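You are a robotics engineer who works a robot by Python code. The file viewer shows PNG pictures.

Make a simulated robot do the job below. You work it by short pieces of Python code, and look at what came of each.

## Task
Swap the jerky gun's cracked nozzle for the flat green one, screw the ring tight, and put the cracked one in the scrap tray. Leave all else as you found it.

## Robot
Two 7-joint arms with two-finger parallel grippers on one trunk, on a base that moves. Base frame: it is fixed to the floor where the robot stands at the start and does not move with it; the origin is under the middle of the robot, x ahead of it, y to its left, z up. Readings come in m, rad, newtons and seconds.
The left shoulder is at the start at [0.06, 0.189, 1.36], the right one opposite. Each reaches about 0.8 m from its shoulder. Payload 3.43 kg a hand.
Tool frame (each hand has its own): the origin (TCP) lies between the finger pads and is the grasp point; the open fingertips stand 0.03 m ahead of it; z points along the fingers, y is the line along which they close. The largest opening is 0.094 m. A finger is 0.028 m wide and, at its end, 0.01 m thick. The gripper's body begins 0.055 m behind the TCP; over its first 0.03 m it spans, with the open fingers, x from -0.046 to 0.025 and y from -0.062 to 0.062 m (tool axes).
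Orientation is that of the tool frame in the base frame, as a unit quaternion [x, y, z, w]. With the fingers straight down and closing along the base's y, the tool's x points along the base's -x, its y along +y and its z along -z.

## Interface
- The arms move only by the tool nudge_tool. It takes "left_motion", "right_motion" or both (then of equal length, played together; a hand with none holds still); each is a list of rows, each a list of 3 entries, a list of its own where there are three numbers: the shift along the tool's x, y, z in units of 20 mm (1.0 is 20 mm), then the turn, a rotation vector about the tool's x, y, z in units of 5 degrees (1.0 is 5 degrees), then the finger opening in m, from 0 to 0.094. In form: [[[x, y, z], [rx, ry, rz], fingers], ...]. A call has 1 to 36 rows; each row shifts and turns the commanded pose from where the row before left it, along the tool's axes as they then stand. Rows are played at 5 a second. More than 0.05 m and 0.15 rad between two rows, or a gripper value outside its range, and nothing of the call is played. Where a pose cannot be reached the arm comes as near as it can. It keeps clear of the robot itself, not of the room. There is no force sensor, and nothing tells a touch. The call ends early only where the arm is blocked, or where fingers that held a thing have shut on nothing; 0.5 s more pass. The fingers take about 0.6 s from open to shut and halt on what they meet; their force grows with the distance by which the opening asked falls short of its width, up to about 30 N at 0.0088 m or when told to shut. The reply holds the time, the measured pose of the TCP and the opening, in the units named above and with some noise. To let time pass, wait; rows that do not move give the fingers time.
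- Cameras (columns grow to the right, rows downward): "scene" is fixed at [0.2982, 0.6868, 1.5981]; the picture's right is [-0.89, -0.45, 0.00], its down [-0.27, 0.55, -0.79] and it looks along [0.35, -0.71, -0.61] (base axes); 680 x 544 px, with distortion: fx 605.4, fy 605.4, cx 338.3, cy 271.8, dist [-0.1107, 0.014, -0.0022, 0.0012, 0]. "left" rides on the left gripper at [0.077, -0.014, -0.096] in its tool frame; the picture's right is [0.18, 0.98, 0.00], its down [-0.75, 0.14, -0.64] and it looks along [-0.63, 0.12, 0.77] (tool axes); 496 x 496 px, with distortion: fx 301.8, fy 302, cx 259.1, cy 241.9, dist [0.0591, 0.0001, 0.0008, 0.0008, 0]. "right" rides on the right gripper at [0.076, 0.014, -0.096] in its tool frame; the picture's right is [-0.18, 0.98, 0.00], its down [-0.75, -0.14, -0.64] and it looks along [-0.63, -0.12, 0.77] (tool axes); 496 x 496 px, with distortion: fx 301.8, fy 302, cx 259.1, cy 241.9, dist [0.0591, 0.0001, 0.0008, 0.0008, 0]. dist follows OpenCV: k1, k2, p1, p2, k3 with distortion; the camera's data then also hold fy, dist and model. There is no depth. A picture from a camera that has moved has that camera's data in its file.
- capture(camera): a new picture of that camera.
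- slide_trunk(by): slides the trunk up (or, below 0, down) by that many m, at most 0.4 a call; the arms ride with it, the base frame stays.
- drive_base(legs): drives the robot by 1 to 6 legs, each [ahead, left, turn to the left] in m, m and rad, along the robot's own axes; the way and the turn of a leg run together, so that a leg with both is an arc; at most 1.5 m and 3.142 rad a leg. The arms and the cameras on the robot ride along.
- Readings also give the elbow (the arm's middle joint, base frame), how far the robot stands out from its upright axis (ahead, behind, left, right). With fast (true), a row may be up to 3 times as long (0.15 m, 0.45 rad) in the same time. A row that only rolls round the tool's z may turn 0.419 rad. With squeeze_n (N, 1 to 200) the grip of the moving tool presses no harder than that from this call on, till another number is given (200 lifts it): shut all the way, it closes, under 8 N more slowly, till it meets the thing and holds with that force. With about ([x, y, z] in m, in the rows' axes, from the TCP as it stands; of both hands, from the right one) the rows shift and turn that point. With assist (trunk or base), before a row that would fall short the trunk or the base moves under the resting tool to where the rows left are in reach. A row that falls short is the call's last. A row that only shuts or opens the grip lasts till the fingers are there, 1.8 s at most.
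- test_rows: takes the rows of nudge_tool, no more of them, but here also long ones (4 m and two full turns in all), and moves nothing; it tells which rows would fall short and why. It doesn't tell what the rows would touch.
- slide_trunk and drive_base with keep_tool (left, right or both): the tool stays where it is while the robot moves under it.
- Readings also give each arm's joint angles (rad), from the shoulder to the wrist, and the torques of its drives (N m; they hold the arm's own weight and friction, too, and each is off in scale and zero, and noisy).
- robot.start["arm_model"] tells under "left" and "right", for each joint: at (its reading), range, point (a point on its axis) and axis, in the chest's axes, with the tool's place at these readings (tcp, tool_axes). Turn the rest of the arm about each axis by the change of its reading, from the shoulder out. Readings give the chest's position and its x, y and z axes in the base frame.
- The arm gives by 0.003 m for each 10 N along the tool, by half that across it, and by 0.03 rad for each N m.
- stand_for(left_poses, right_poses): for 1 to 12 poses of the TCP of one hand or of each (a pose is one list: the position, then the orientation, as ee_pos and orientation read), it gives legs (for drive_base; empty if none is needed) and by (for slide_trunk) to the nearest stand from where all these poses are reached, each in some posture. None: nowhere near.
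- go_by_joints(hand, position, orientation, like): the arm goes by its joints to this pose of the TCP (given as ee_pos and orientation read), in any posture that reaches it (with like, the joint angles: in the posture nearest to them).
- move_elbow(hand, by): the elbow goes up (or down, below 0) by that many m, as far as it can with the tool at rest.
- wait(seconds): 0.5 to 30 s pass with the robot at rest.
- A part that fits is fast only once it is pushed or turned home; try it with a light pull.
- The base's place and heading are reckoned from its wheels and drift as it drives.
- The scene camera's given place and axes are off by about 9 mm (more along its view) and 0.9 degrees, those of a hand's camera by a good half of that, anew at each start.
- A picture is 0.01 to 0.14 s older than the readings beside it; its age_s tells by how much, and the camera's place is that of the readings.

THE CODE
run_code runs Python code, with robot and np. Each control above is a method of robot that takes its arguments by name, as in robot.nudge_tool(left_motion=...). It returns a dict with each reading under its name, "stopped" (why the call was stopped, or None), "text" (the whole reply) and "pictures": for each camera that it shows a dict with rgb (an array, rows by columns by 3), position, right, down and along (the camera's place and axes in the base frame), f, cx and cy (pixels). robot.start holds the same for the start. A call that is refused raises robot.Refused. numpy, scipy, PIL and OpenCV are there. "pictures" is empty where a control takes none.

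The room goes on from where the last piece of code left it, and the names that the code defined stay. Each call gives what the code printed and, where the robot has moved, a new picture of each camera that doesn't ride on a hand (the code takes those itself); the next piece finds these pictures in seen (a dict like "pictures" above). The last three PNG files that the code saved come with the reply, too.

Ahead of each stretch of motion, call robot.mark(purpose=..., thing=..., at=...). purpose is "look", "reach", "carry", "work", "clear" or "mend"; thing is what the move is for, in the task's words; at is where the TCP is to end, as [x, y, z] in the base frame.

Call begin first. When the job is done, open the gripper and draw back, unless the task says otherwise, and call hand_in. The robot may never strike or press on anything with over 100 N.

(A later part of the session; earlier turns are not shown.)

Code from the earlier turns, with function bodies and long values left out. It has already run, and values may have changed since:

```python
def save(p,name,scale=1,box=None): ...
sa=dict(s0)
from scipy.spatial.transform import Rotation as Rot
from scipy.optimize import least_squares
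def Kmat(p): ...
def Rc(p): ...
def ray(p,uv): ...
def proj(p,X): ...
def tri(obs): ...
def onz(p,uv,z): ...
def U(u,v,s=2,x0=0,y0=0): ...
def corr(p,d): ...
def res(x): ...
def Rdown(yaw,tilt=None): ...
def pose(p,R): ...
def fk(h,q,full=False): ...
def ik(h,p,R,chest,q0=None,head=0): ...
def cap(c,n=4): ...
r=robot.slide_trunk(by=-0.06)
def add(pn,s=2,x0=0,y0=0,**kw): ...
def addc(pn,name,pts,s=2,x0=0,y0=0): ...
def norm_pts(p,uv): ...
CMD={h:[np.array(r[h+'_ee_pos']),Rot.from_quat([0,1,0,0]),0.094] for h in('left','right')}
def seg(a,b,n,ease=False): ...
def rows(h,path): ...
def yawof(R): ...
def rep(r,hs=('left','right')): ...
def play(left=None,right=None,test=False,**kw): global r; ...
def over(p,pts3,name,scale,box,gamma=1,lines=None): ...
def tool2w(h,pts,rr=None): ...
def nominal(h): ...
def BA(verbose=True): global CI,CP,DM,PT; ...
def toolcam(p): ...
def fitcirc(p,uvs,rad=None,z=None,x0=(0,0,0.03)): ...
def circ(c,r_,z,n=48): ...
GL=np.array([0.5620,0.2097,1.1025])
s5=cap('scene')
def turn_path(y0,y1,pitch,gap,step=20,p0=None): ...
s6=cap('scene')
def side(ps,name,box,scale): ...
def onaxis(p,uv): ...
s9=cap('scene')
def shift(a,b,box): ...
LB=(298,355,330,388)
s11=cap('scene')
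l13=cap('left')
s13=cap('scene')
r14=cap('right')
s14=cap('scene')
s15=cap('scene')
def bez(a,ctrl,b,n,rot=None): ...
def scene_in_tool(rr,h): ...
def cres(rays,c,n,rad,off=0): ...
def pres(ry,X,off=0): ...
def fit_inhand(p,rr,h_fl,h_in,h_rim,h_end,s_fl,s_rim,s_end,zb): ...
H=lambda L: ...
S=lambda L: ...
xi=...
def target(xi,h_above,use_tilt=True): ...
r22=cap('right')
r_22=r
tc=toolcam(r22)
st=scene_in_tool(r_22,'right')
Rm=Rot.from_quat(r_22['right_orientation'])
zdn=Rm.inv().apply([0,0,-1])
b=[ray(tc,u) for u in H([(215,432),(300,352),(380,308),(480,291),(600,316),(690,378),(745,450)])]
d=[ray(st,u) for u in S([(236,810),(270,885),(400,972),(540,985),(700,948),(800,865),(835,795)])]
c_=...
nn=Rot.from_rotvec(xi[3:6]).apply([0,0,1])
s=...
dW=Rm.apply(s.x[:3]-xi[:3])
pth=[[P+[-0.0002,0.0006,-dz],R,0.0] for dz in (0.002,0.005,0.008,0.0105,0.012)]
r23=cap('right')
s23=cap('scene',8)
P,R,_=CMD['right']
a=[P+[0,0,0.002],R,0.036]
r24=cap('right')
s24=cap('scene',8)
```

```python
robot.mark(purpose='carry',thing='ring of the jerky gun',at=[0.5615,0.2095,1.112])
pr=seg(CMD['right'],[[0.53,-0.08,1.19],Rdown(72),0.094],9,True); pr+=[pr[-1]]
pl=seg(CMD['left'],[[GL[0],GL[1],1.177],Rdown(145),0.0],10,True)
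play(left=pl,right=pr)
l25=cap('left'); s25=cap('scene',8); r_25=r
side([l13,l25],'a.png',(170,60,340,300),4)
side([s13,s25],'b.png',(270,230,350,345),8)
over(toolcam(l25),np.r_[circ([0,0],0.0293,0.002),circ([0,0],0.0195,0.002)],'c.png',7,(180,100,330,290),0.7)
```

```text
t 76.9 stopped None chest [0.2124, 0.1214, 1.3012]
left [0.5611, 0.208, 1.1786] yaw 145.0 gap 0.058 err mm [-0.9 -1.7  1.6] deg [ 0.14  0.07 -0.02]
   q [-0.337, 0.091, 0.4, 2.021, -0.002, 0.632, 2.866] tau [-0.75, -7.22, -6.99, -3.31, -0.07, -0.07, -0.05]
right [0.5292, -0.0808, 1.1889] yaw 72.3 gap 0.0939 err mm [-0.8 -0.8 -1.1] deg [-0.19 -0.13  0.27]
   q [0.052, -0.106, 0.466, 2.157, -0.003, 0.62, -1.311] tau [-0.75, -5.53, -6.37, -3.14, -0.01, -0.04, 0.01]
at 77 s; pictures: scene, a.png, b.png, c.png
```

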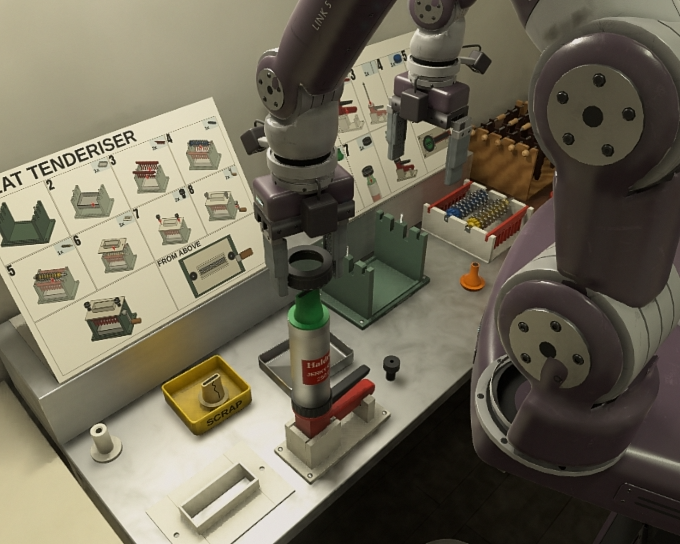

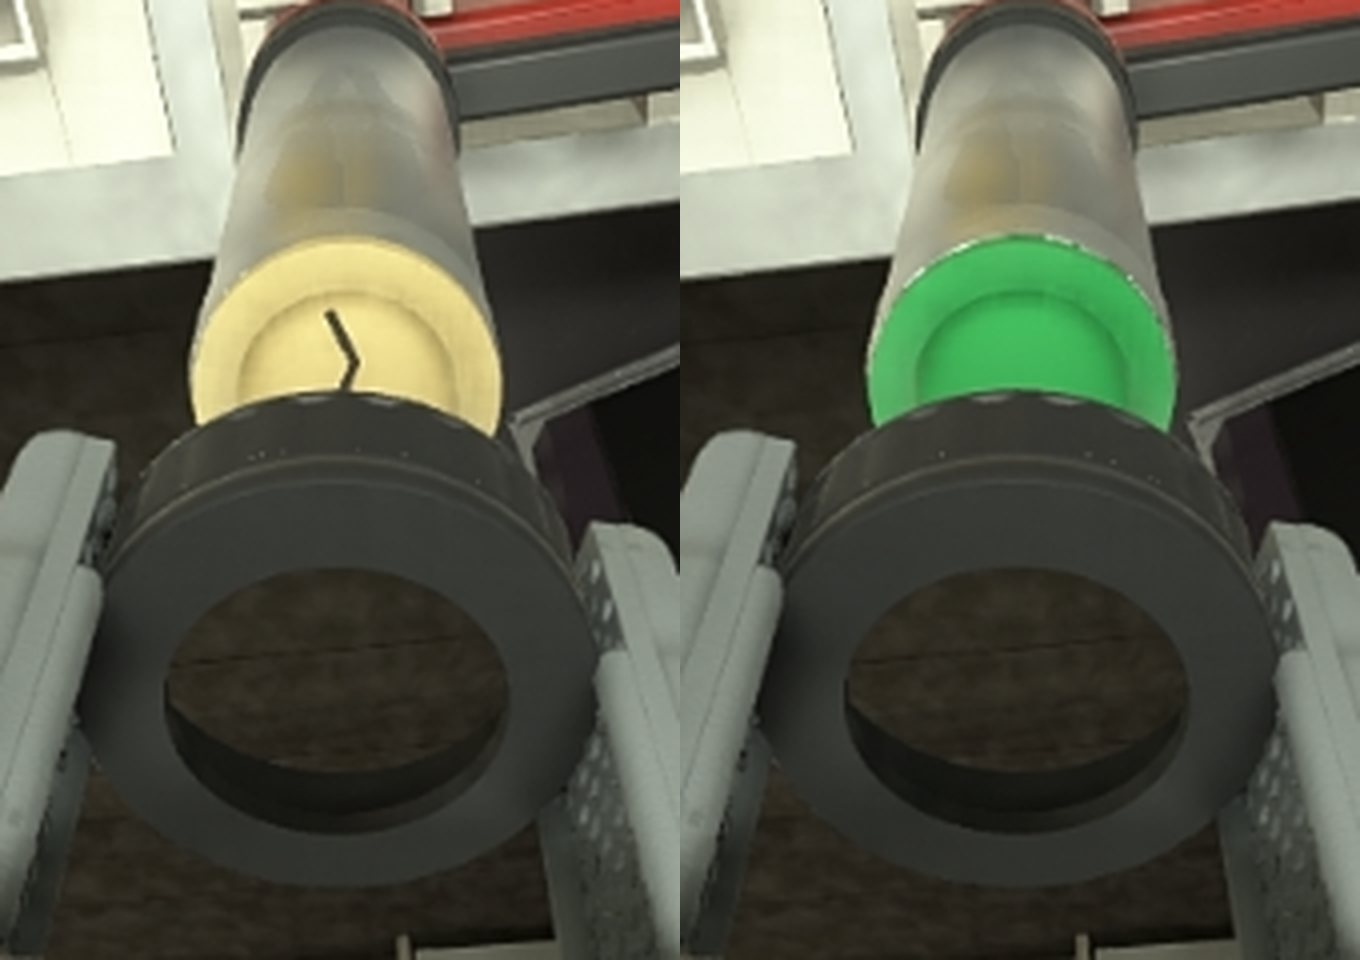

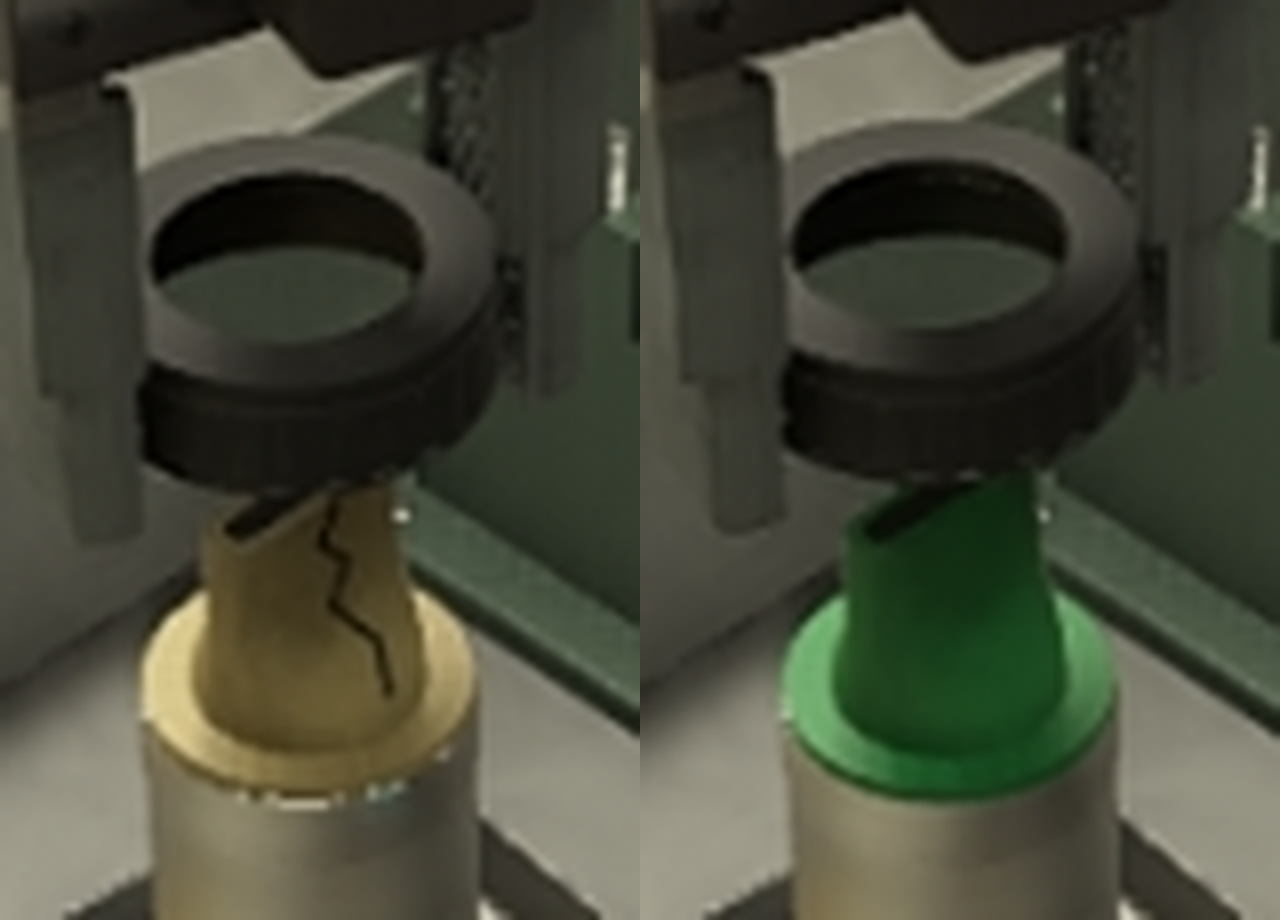

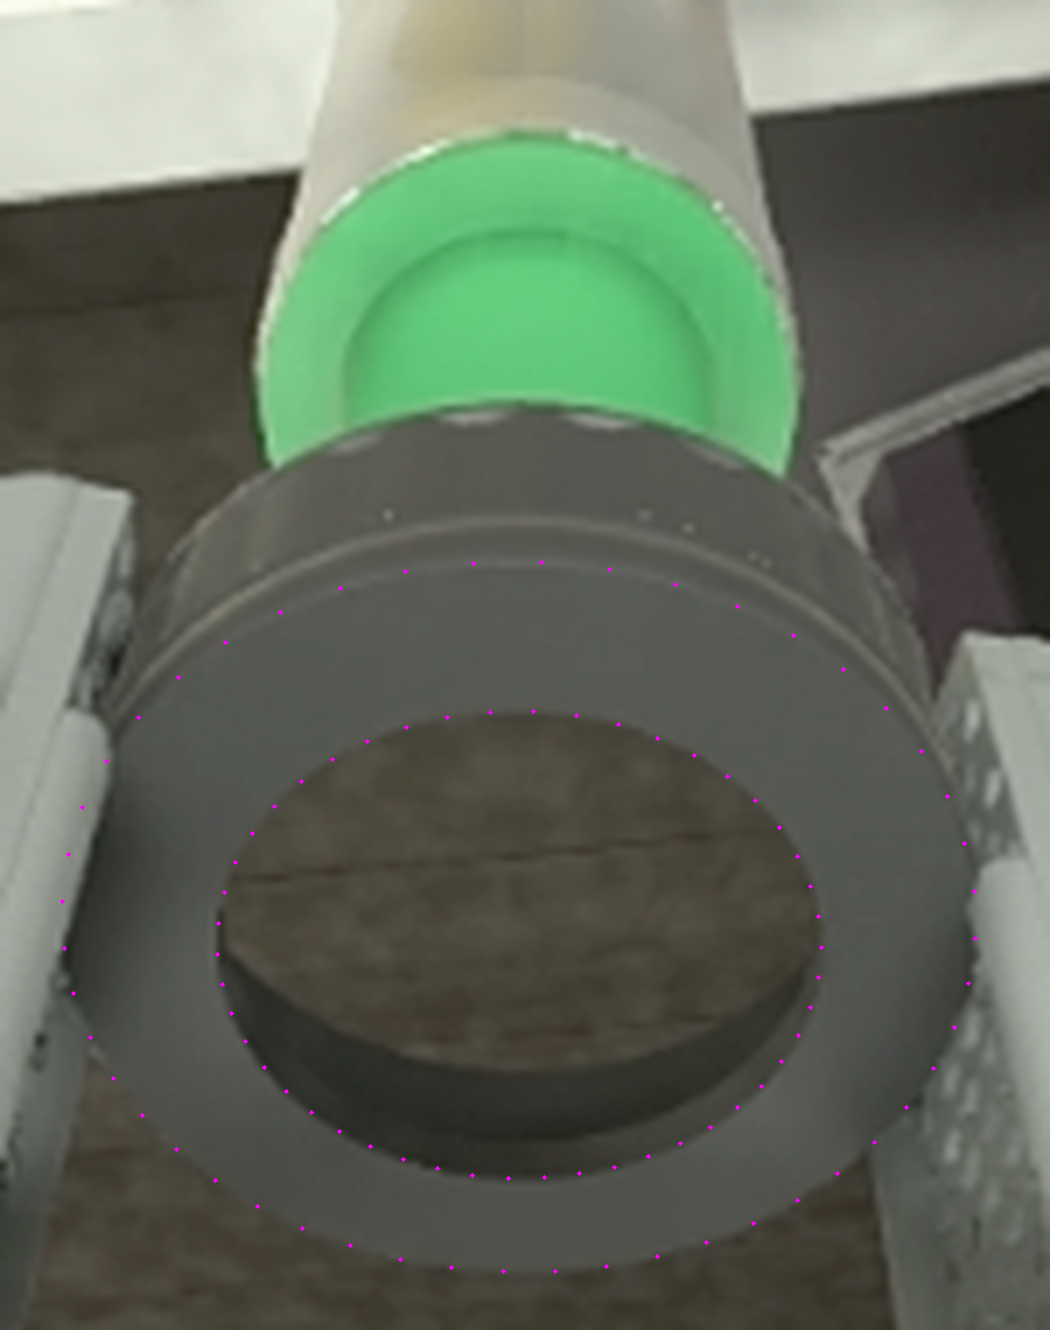

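```python
tc=toolcam(l25)
c,e=fitcirc(tc,[U(u,v,7,180,100) for u,v in [(268,460),(258,380),(280,285),(345,205),(430,152),(530,135),(640,160),(725,220),(780,305),(797,390),(785,470)]],z=0.0814,x0=(0,0,0.025))
print(c,e)
B=CMD['left'][0]+CMD['left'][1].apply([c[0],c[1],0]); print(B)
GL2=np.array([(B[0]+0.5615)/2,(B[1]+0.2097)/2,1.1025]); print(GL2)
if np.linalg.norm(c[:2])<0.002:
    robot.mark(purpose='carry',thing='ring of the jerky gun',at=[0.5615,0.2095,1.112])
    play(left=[[np.array([GL2[0],GL2[1],z]),Rdown(145),0.0] for z in (1.170,1.158,1.145,1.134,1.126,1.121,1.117,1.114,1.112,1.1105)])
l26=cap('left'); s26=cap('scene',8); r_26=r
over(toolcam(l26),np.r_[circ([0,0],0.0293,0.002),circ([0,0],0.0195,0.002)],'a.png',6,(160,120,350,320),0.7)
side([s11,s26],'b.png',(260,260,390,480),5)
print(shift(sa,s26,LB))
```

```text
[ 0.0007 -0.0002  0.0249] 7.272922817199733e-05
[0.5627 0.2095 1.177 ]
[0.5621 0.2096 1.1025]
t 79.1 stopped None chest [0.2126, 0.1214, 1.3012]
left [0.5614, 0.2093, 1.1117] yaw 145.0 gap 0.058 err mm [-0.7 -0.3  1.2] deg [ 0.18  0.18 -0.02]
   q [-0.337, 0.22, 0.508, 1.997, -0.002, 0.419, 2.868] tau [-0.18, -8.8, -7.89, -3.21, 0.09, -0.03, -0.1]
(array([ 0.48, -0.12]), 0.986)
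at 79 s; pictures: scene, a.png, b.png
```

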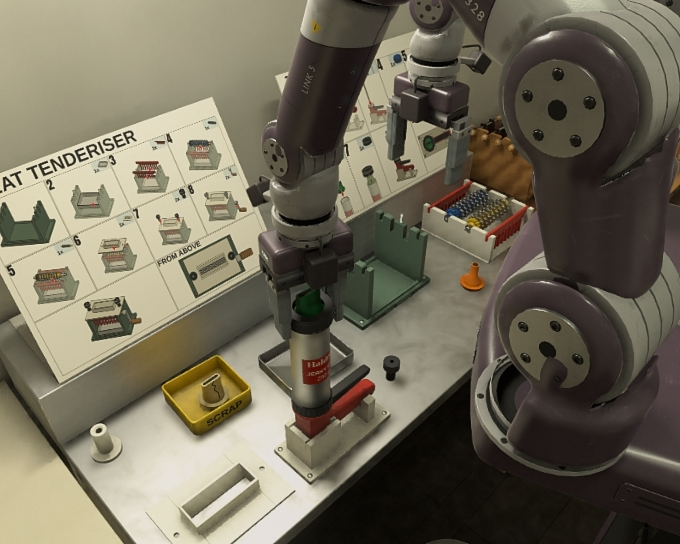

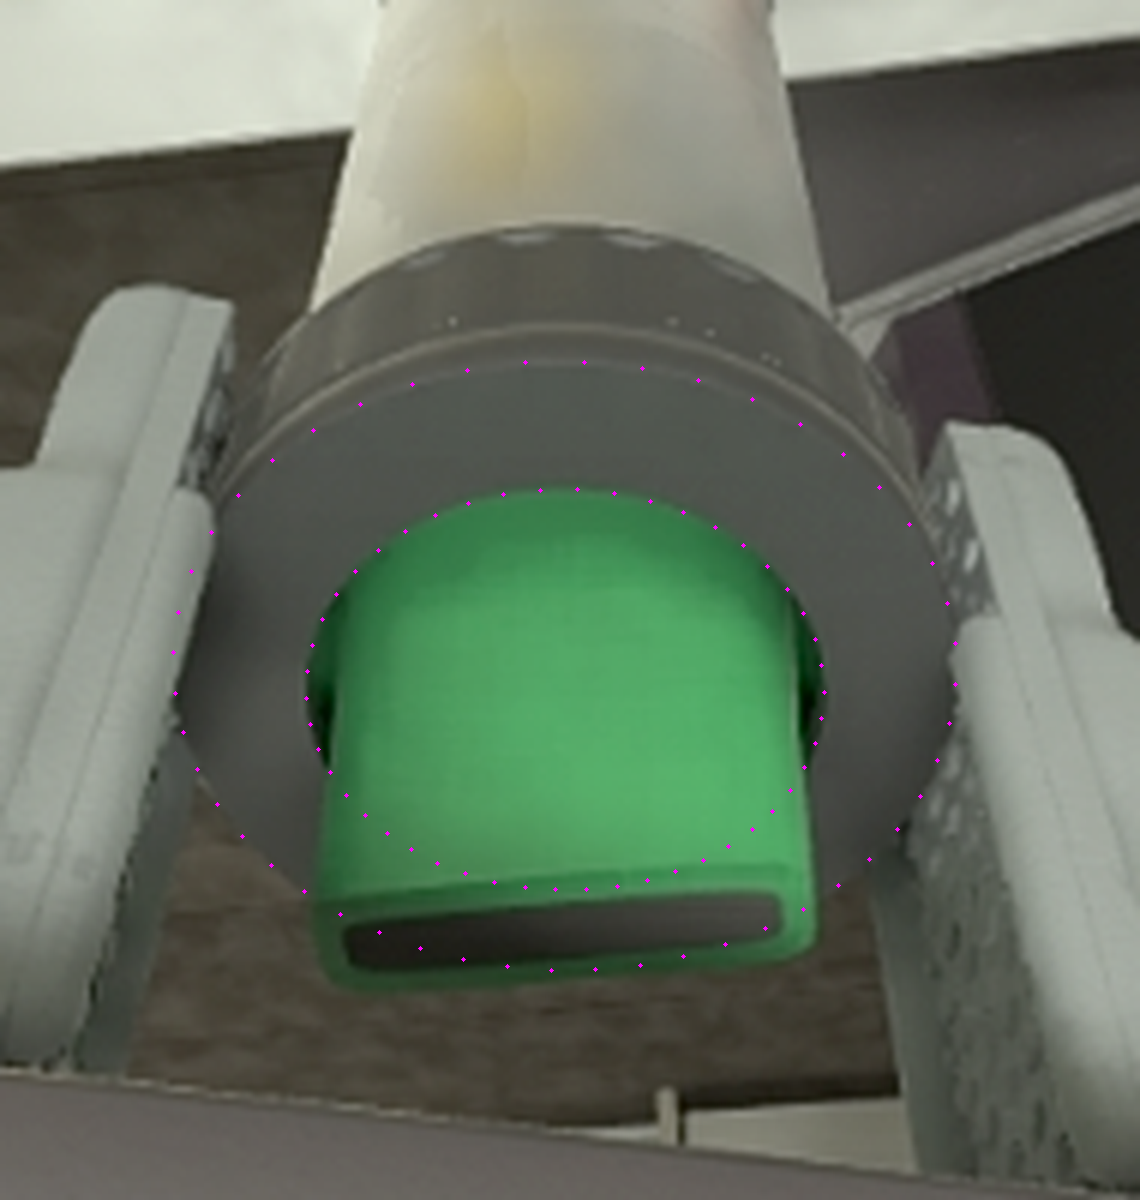

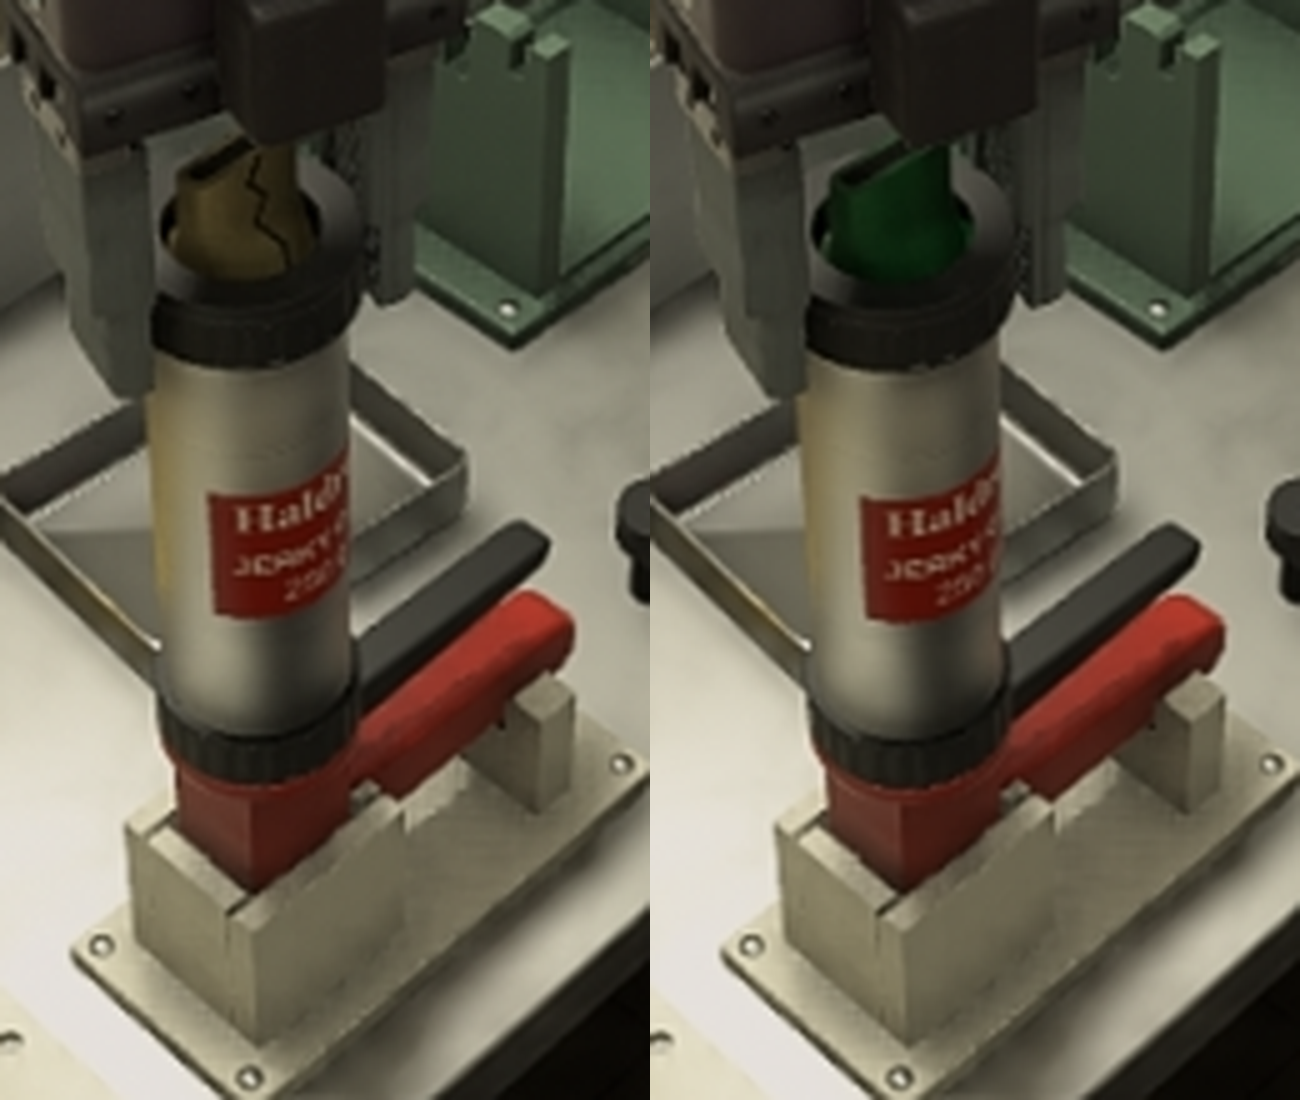

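```python
print(onaxis(l26,U(562,931,6,160,120)))
robot.mark(purpose='work',thing='ring of the jerky gun',at=[0.562,0.2095,1.108])
p0=CMD['left'][0]-[0,0,0.0012]
play(left=[[p0,Rdown(145),0.0]]+turn_path(145,-180,0.003,0.0,18,p0))
l27=cap('left'); s27=cap('scene',8)
over(toolcam(l27),np.r_[circ([0,0],0.0293,0.002),circ([0,0],0.0195,0.002)],'a.png',6,(160,120,350,320),0.7)
side([s9,s27],'b.png',(260,260,390,480),5)
print(shift(sa,s27,LB))
```

```text
[ 0.      0.     -0.0211]
t 83.6 stopped None chest [0.2125, 0.1212, 1.3012]
left [0.562, 0.2085, 1.1084] yaw 179.9 gap 0.058 err mm [-0.1 -1.1  1.8] deg [ 0.    0.   -0.11]
   q [-0.337, 0.211, 0.538, 1.981, 0.003, 0.412, -2.808] tau [-0.46, -8.18, -6.43, -1.92, -0.09, 0.07, -0.06]
(array([ 0.24, -0.2 ]), 0.991)
at 84 s; pictures: scene, a.png, b.png
```

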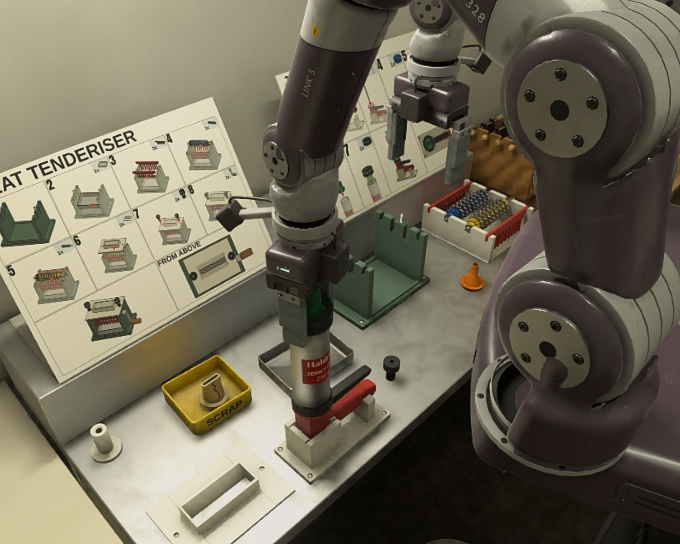

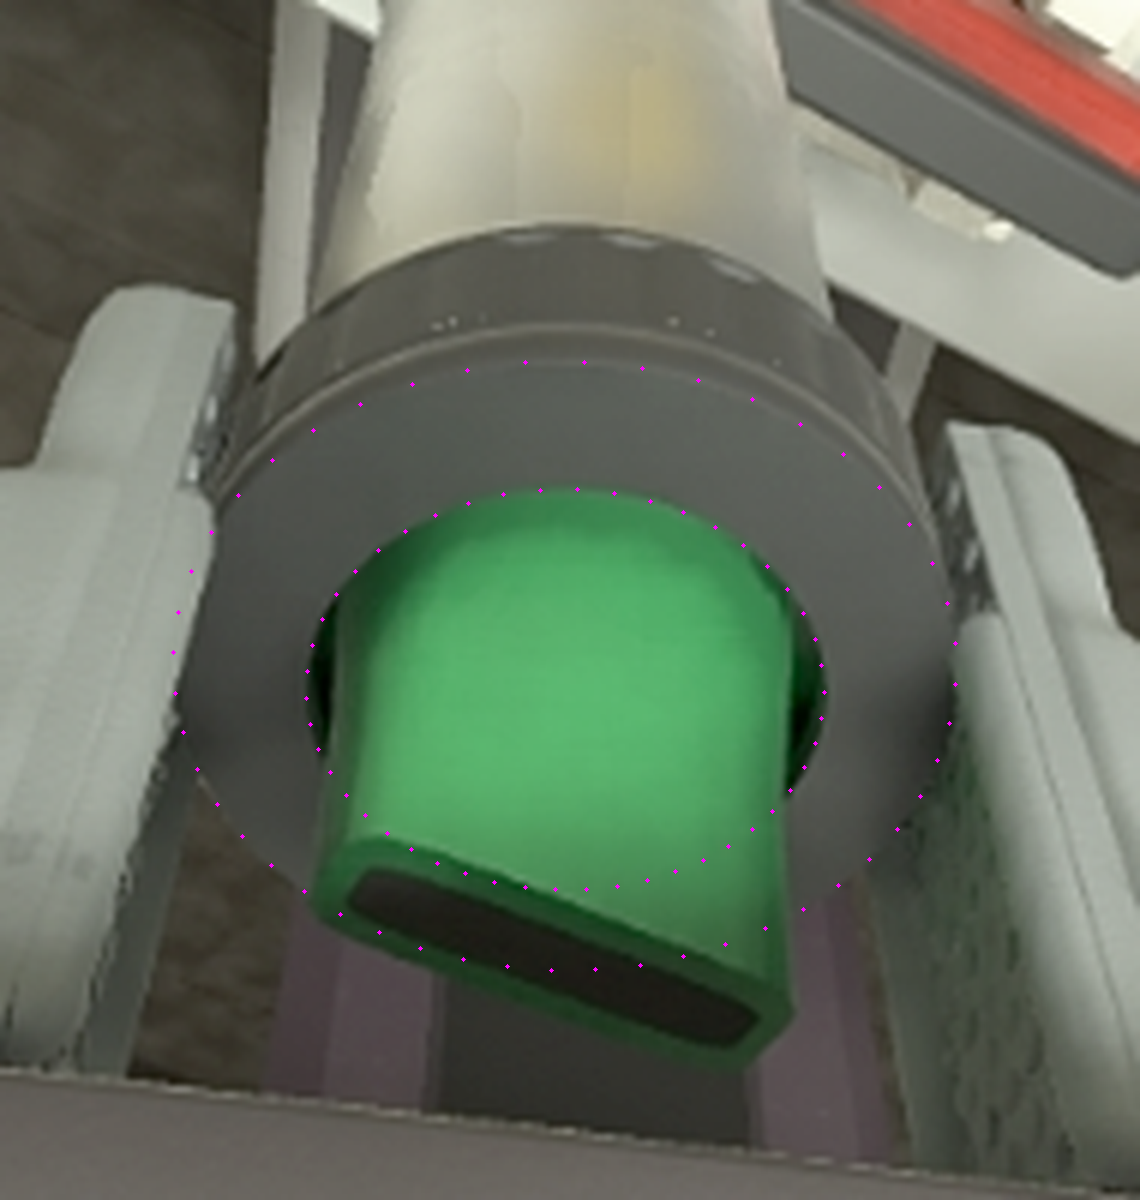

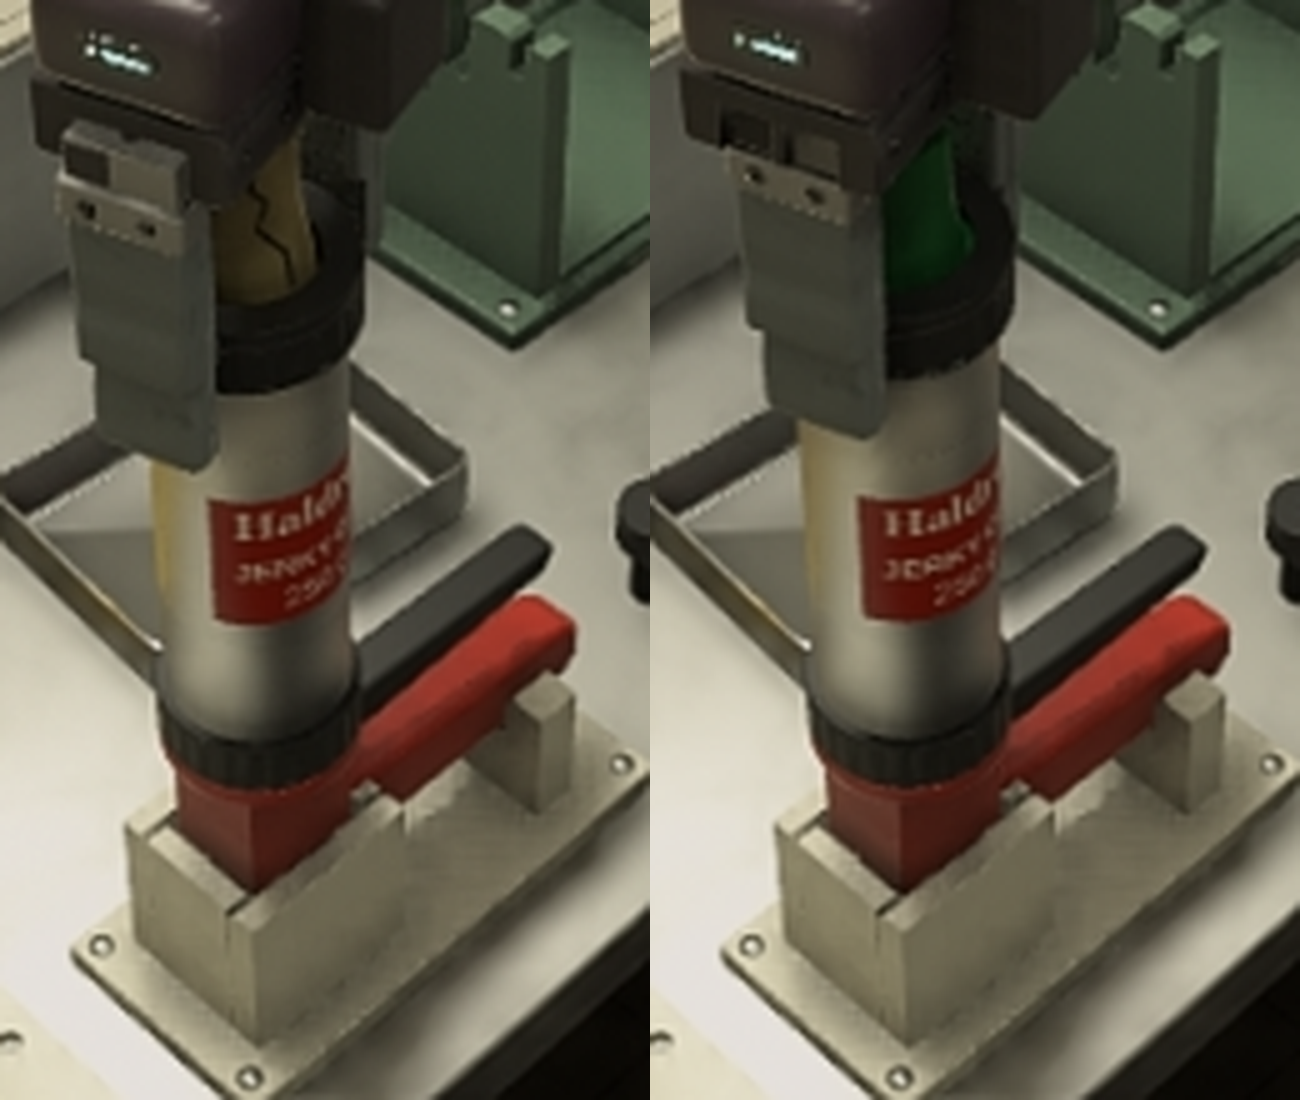

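```python
print(onaxis(l27,U(551,957,6,160,120)))
def stroke_on(h,y1=-180):
    p0=GL2+[0,0,h]
    return [[p0,Rdown(-180),0.074]]+turn_path(-180,145,0,0.074,22,p0)+[[p0,Rdown(145),0.0]]+turn_path(145,y1,0.0033,0.0,20,p0)
robot.mark(purpose='work',thing='ring of the jerky gun',at=[0.562,0.2095,1.106])
pp=stroke_on(0.0055); pp[0][0]=CMD['left'][0].copy()
for i in range(1,6): pp[i][0]=pp[0][0]+(pp[6][0]-pp[0][0])*i/6
play(left=pp)
l28=cap('left'); s28=cap('scene',8)
over(toolcam(l28),np.r_[circ([0,0],0.0293,0.002),circ([0,0],0.0195,0.002)],'a.png',6,(160,120,350,320),0.7)
side([s9,s28],'b.png',(260,260,390,480),5)
print(shift(sa,s28,LB))
```

```text
[ 0.     -0.0007 -0.0235]
t 91.7 stopped None chest [0.2125, 0.1212, 1.3012]
left [0.5618, 0.2087, 1.1077] yaw 179.9 gap 0.0585 err mm [-0.3 -0.9  2.7] deg [ 0.11 -0.11 -0.11]
   q [-0.335, 0.202, 0.56, 1.965, 0.002, 0.412, -2.806] tau [-0.24, -7.81, -6.57, -2.4, -0.15, 0.14, -0.03]
(array([-0.13, -0.07]), 0.991)
at 92 s; pictures: scene, a.png, b.png
```

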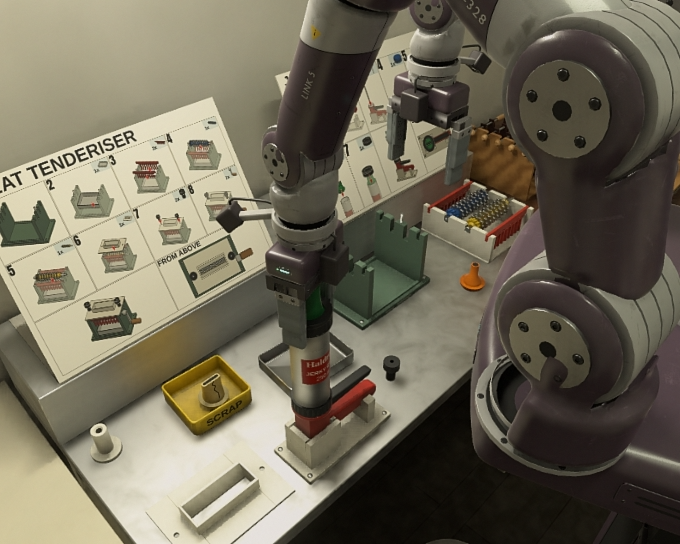

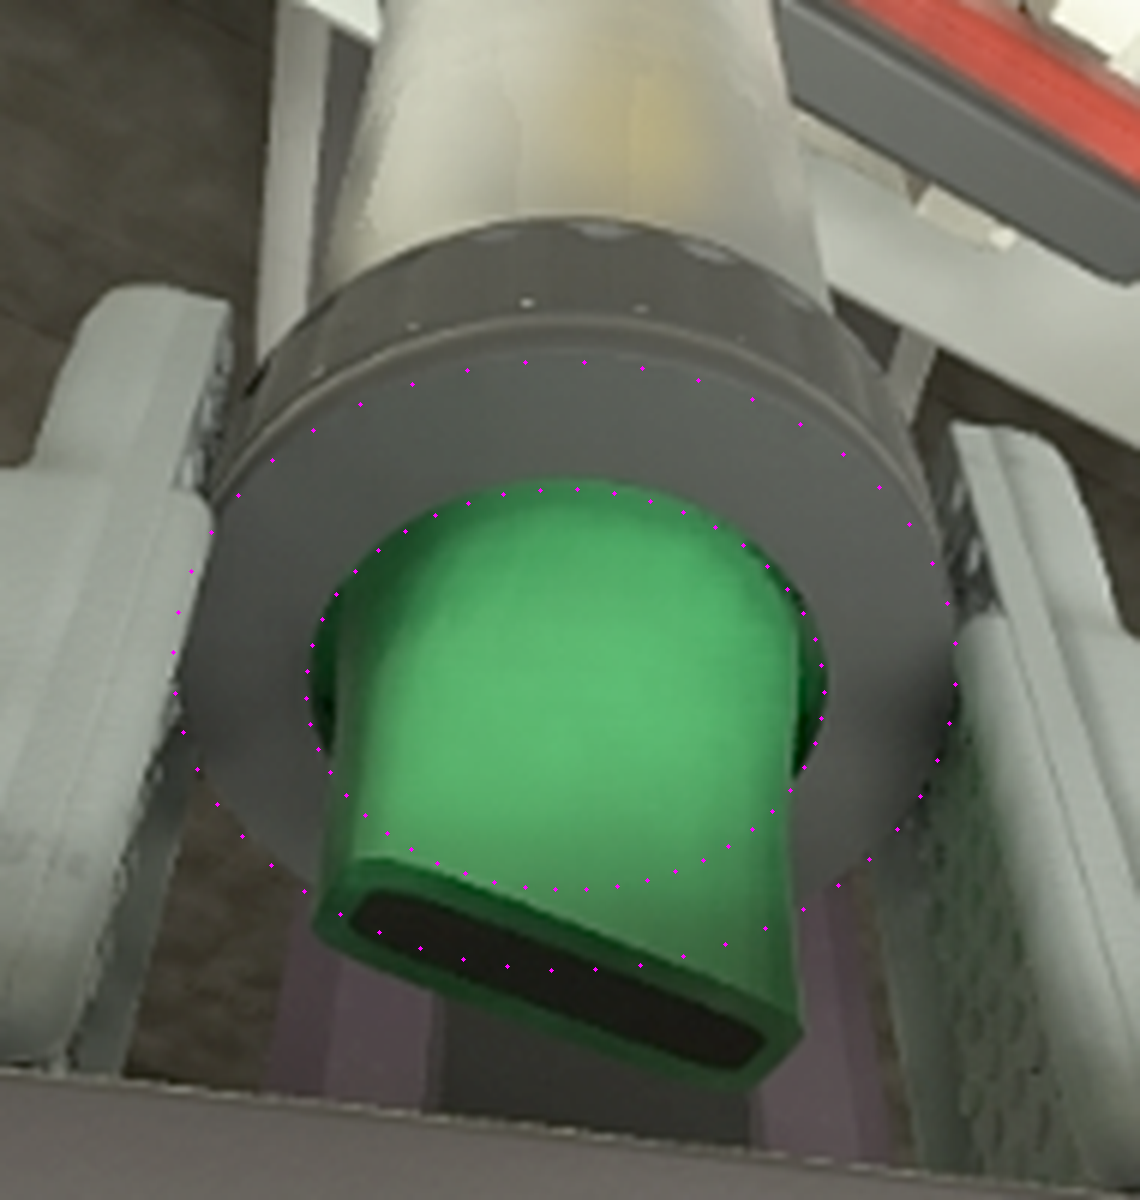

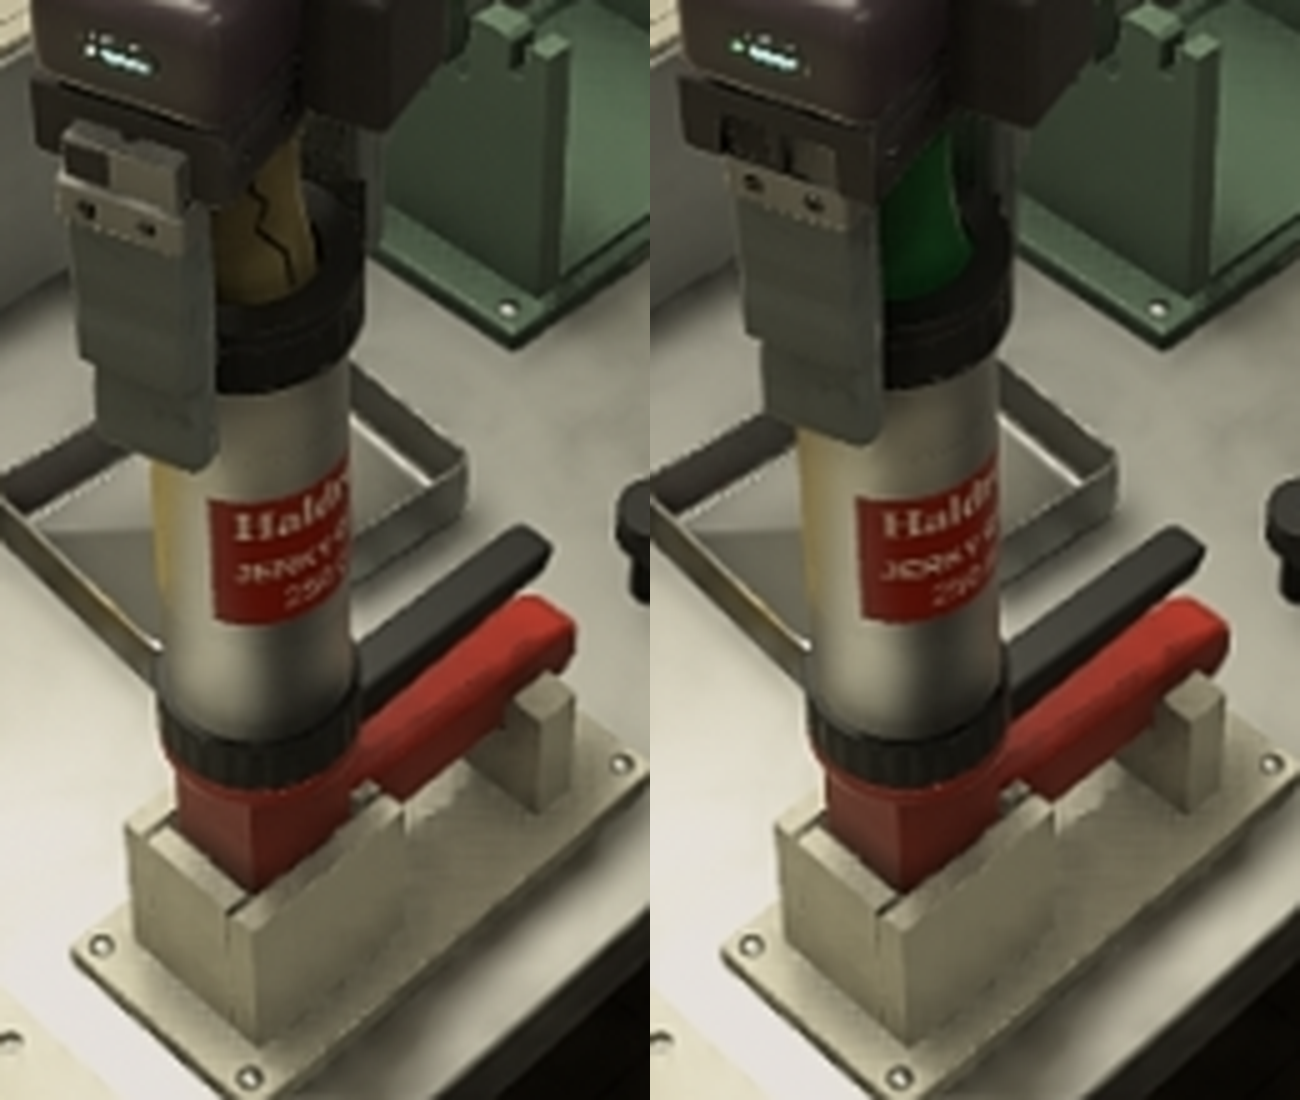

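```python
print(onaxis(l28,U(556,979,6,160,120)))
robot.mark(purpose='work',thing='ring of the jerky gun',at=[0.562,0.2095,1.103])
pp=stroke_on(0.0025)
play(left=pp)
l29=cap('left'); s29=cap('scene',8)
over(toolcam(l29),np.r_[circ([0,0],0.0293,0.002),circ([0,0],0.0195,0.002)],'a.png',6,(160,120,350,320),0.7)
side([s5,s29],'b.png',(260,260,390,480),5)
print(shift(sa,s29,LB))
```

```text
[ 0.     -0.0003 -0.0253]
t 99.8 stopped None chest [0.2118, 0.1197, 1.3014]
left [0.5617, 0.2087, 1.1031] yaw 179.7 gap 0.058 err mm [-0.4 -0.9  1.1] deg [-0.11  0.23 -0.34]
   q [-0.332, 0.232, 0.545, 1.97, 0.01, 0.398, -2.824] tau [-0.02, -7.87, -6.9, -2.69, -0.22, -0.1, -0.13]
(array([ 0.18, -0.16]), 0.993)
at 100 s; pictures: scene, a.png, b.png
```

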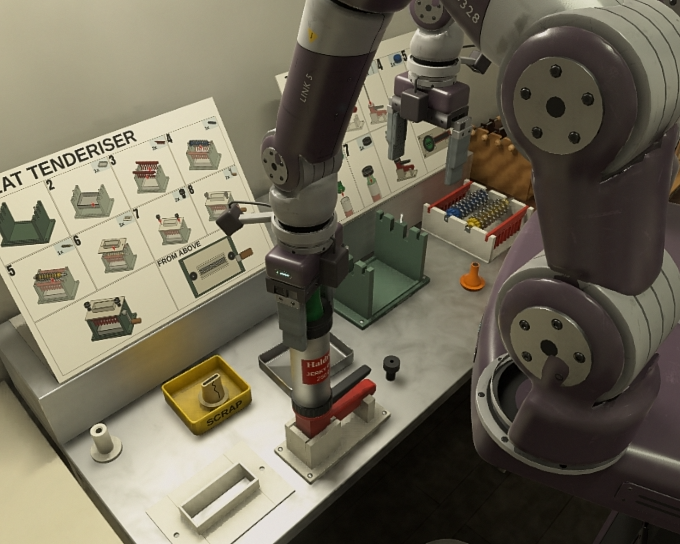

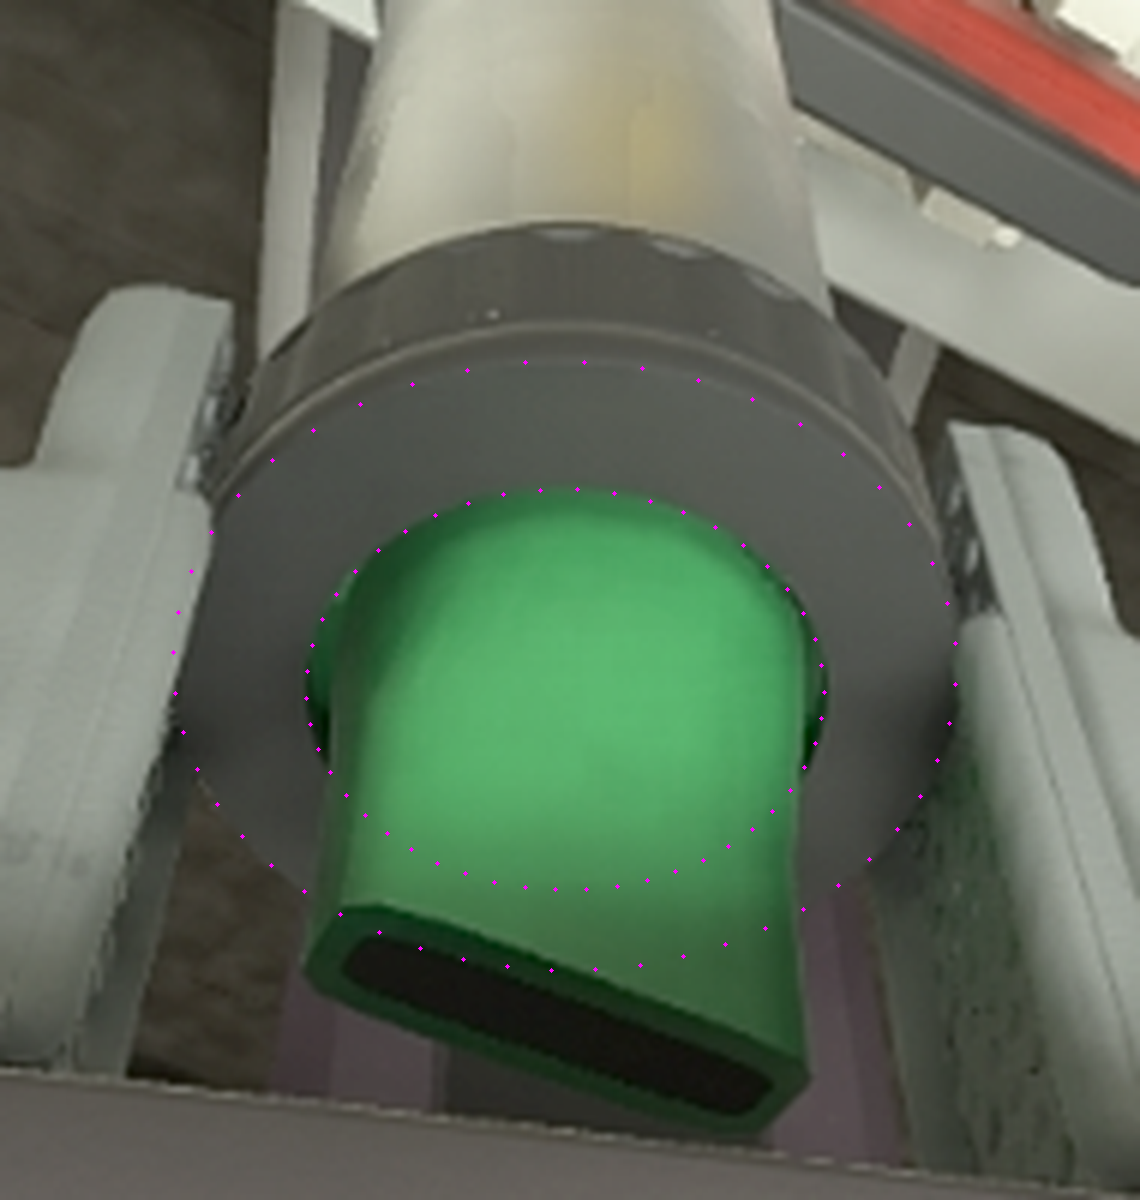

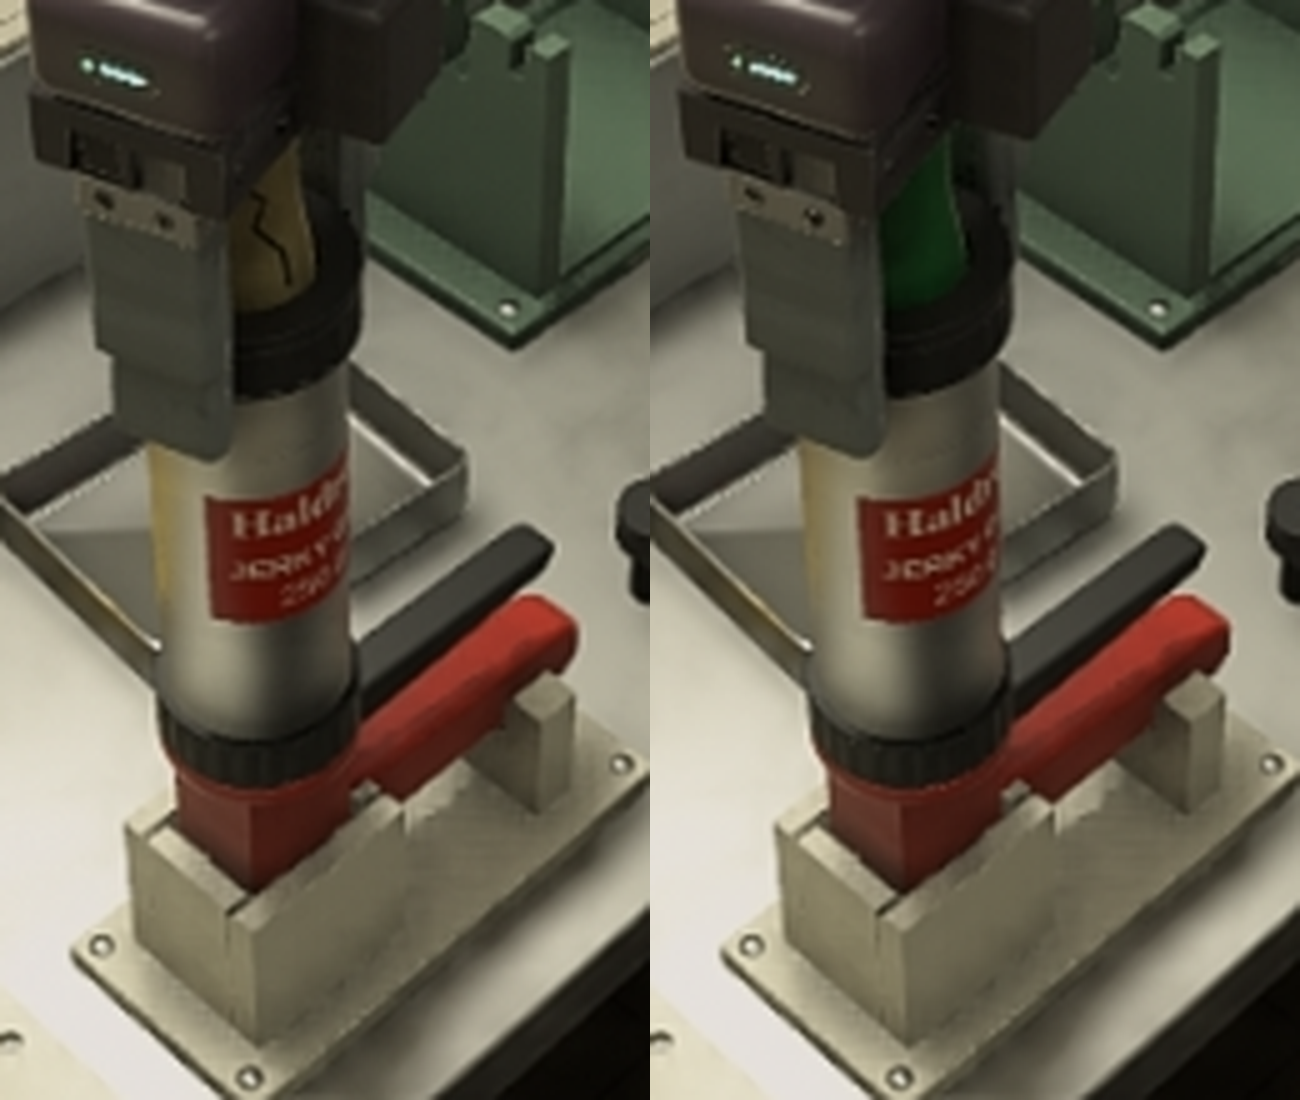

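```python
print(onaxis(l29,U(556,1025,6,160,120)))
robot.mark(purpose='work',thing='ring of the jerky gun',at=[0.562,0.2095,1.102])
p0=GL2+[0,0,0.0]
play(left=[[p0,Rdown(-180),0.074]]+turn_path(-180,10,0,0.074,22,p0)+[[p0,Rdown(10),0.0]]+turn_path(10,-35,0.004,0.0,15,p0))
YAW=-35; LS=[cap('left')]
def lag(): return np.degrees((Rot.from_quat(r['left_orientation'])*CMD['left'][1].inv()).as_rotvec()[2])
while YAW>-165 and abs(r['left_joint torques'][6]+0.07)<0.25 and not r['stopped']:
    play(left=turn_path(YAW,YAW-20,0.004,0.0,10)); YAW-=20; LS.append(cap('left'))
print(YAW,lag())
s30=cap('scene',8)
side(LS[-2:],'a.png',(180,130,330,320),5)
side([s6,s30],'b.png',(260,260,390,480),5)
print(shift(sa,s30,LB))
```

```text
[ 0.     -0.0002 -0.0291]
t 104.0 stopped None chest [0.2121, 0.1197, 1.3013]
left [0.5624, 0.2097, 1.1038] yaw -35.2 gap 0.0584 err mm [0.3 0.1 1.8] deg [ 0.11 -0.03 -0.17]
   q [-0.335, 0.225, 0.553, 1.967, -0.003, 0.396, -0.276] tau [-0.12, -7.83, -6.48, -2.09, -0.08, 0.2, -0.06]
t 104.7 stopped None chest [0.2121, 0.1197, 1.3014]
left [0.5624, 0.21, 1.1028] yaw -55.2 gap 0.0584 err mm [0.3 0.4 1. ] deg [ 0.05 -0.15 -0.18]
   q [-0.339, 0.222, 0.557, 1.972, -0.007, 0.387, -0.618] tau [-0.54, -8.26, -6.29, -1.79, -0.19, 0.14, -0.15]
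t 105.6 stopped None chest [0.2121, 0.1197, 1.3014]
left [0.5625, 0.21, 1.1027] yaw -75.3 gap 0.0584 err mm [0.4 0.4 1.1] deg [-0.05 -0.25 -0.3 ]
   q [-0.337, 0.222, 0.559, 1.97, -0.002, 0.387, -0.976] tau [-0.08, -8.07, -6.21, -1.53, 0.05, 0.3, -0.09]
t 106.4 stopped None chest [0.2119, 0.1197, 1.3013]
left [0.5623, 0.2101, 1.1025] yaw -95.1 gap 0.0584 err mm [0.2 0.5 1.2] deg [-0.18 -0.32 -0.11]
   q [-0.335, 0.22, 0.56, 1.97, 0.002, 0.384, -1.326] tau [0.04, -7.75, -6.51, -2.14, -0.19, 0.13, -0.09]
t 107.1 stopped None chest [0.2129, 0.121, 1.3019]
left [0.5621, 0.2103, 1.1041] yaw -113.8 gap 0.0582 err mm [0.  0.7 3. ] deg [0.04 0.16 1.17]
   q [-0.335, 0.223, 0.559, 1.965, 0.003, 0.396, -1.658] tau [-0.55, -8.44, -6.22, -1.64, -0.65, 0.17, -0.82]
-115 1.1726140080165341
(array([-0.2 , -0.22]), 0.985)
at 107 s; pictures: scene, a.png, b.png
```

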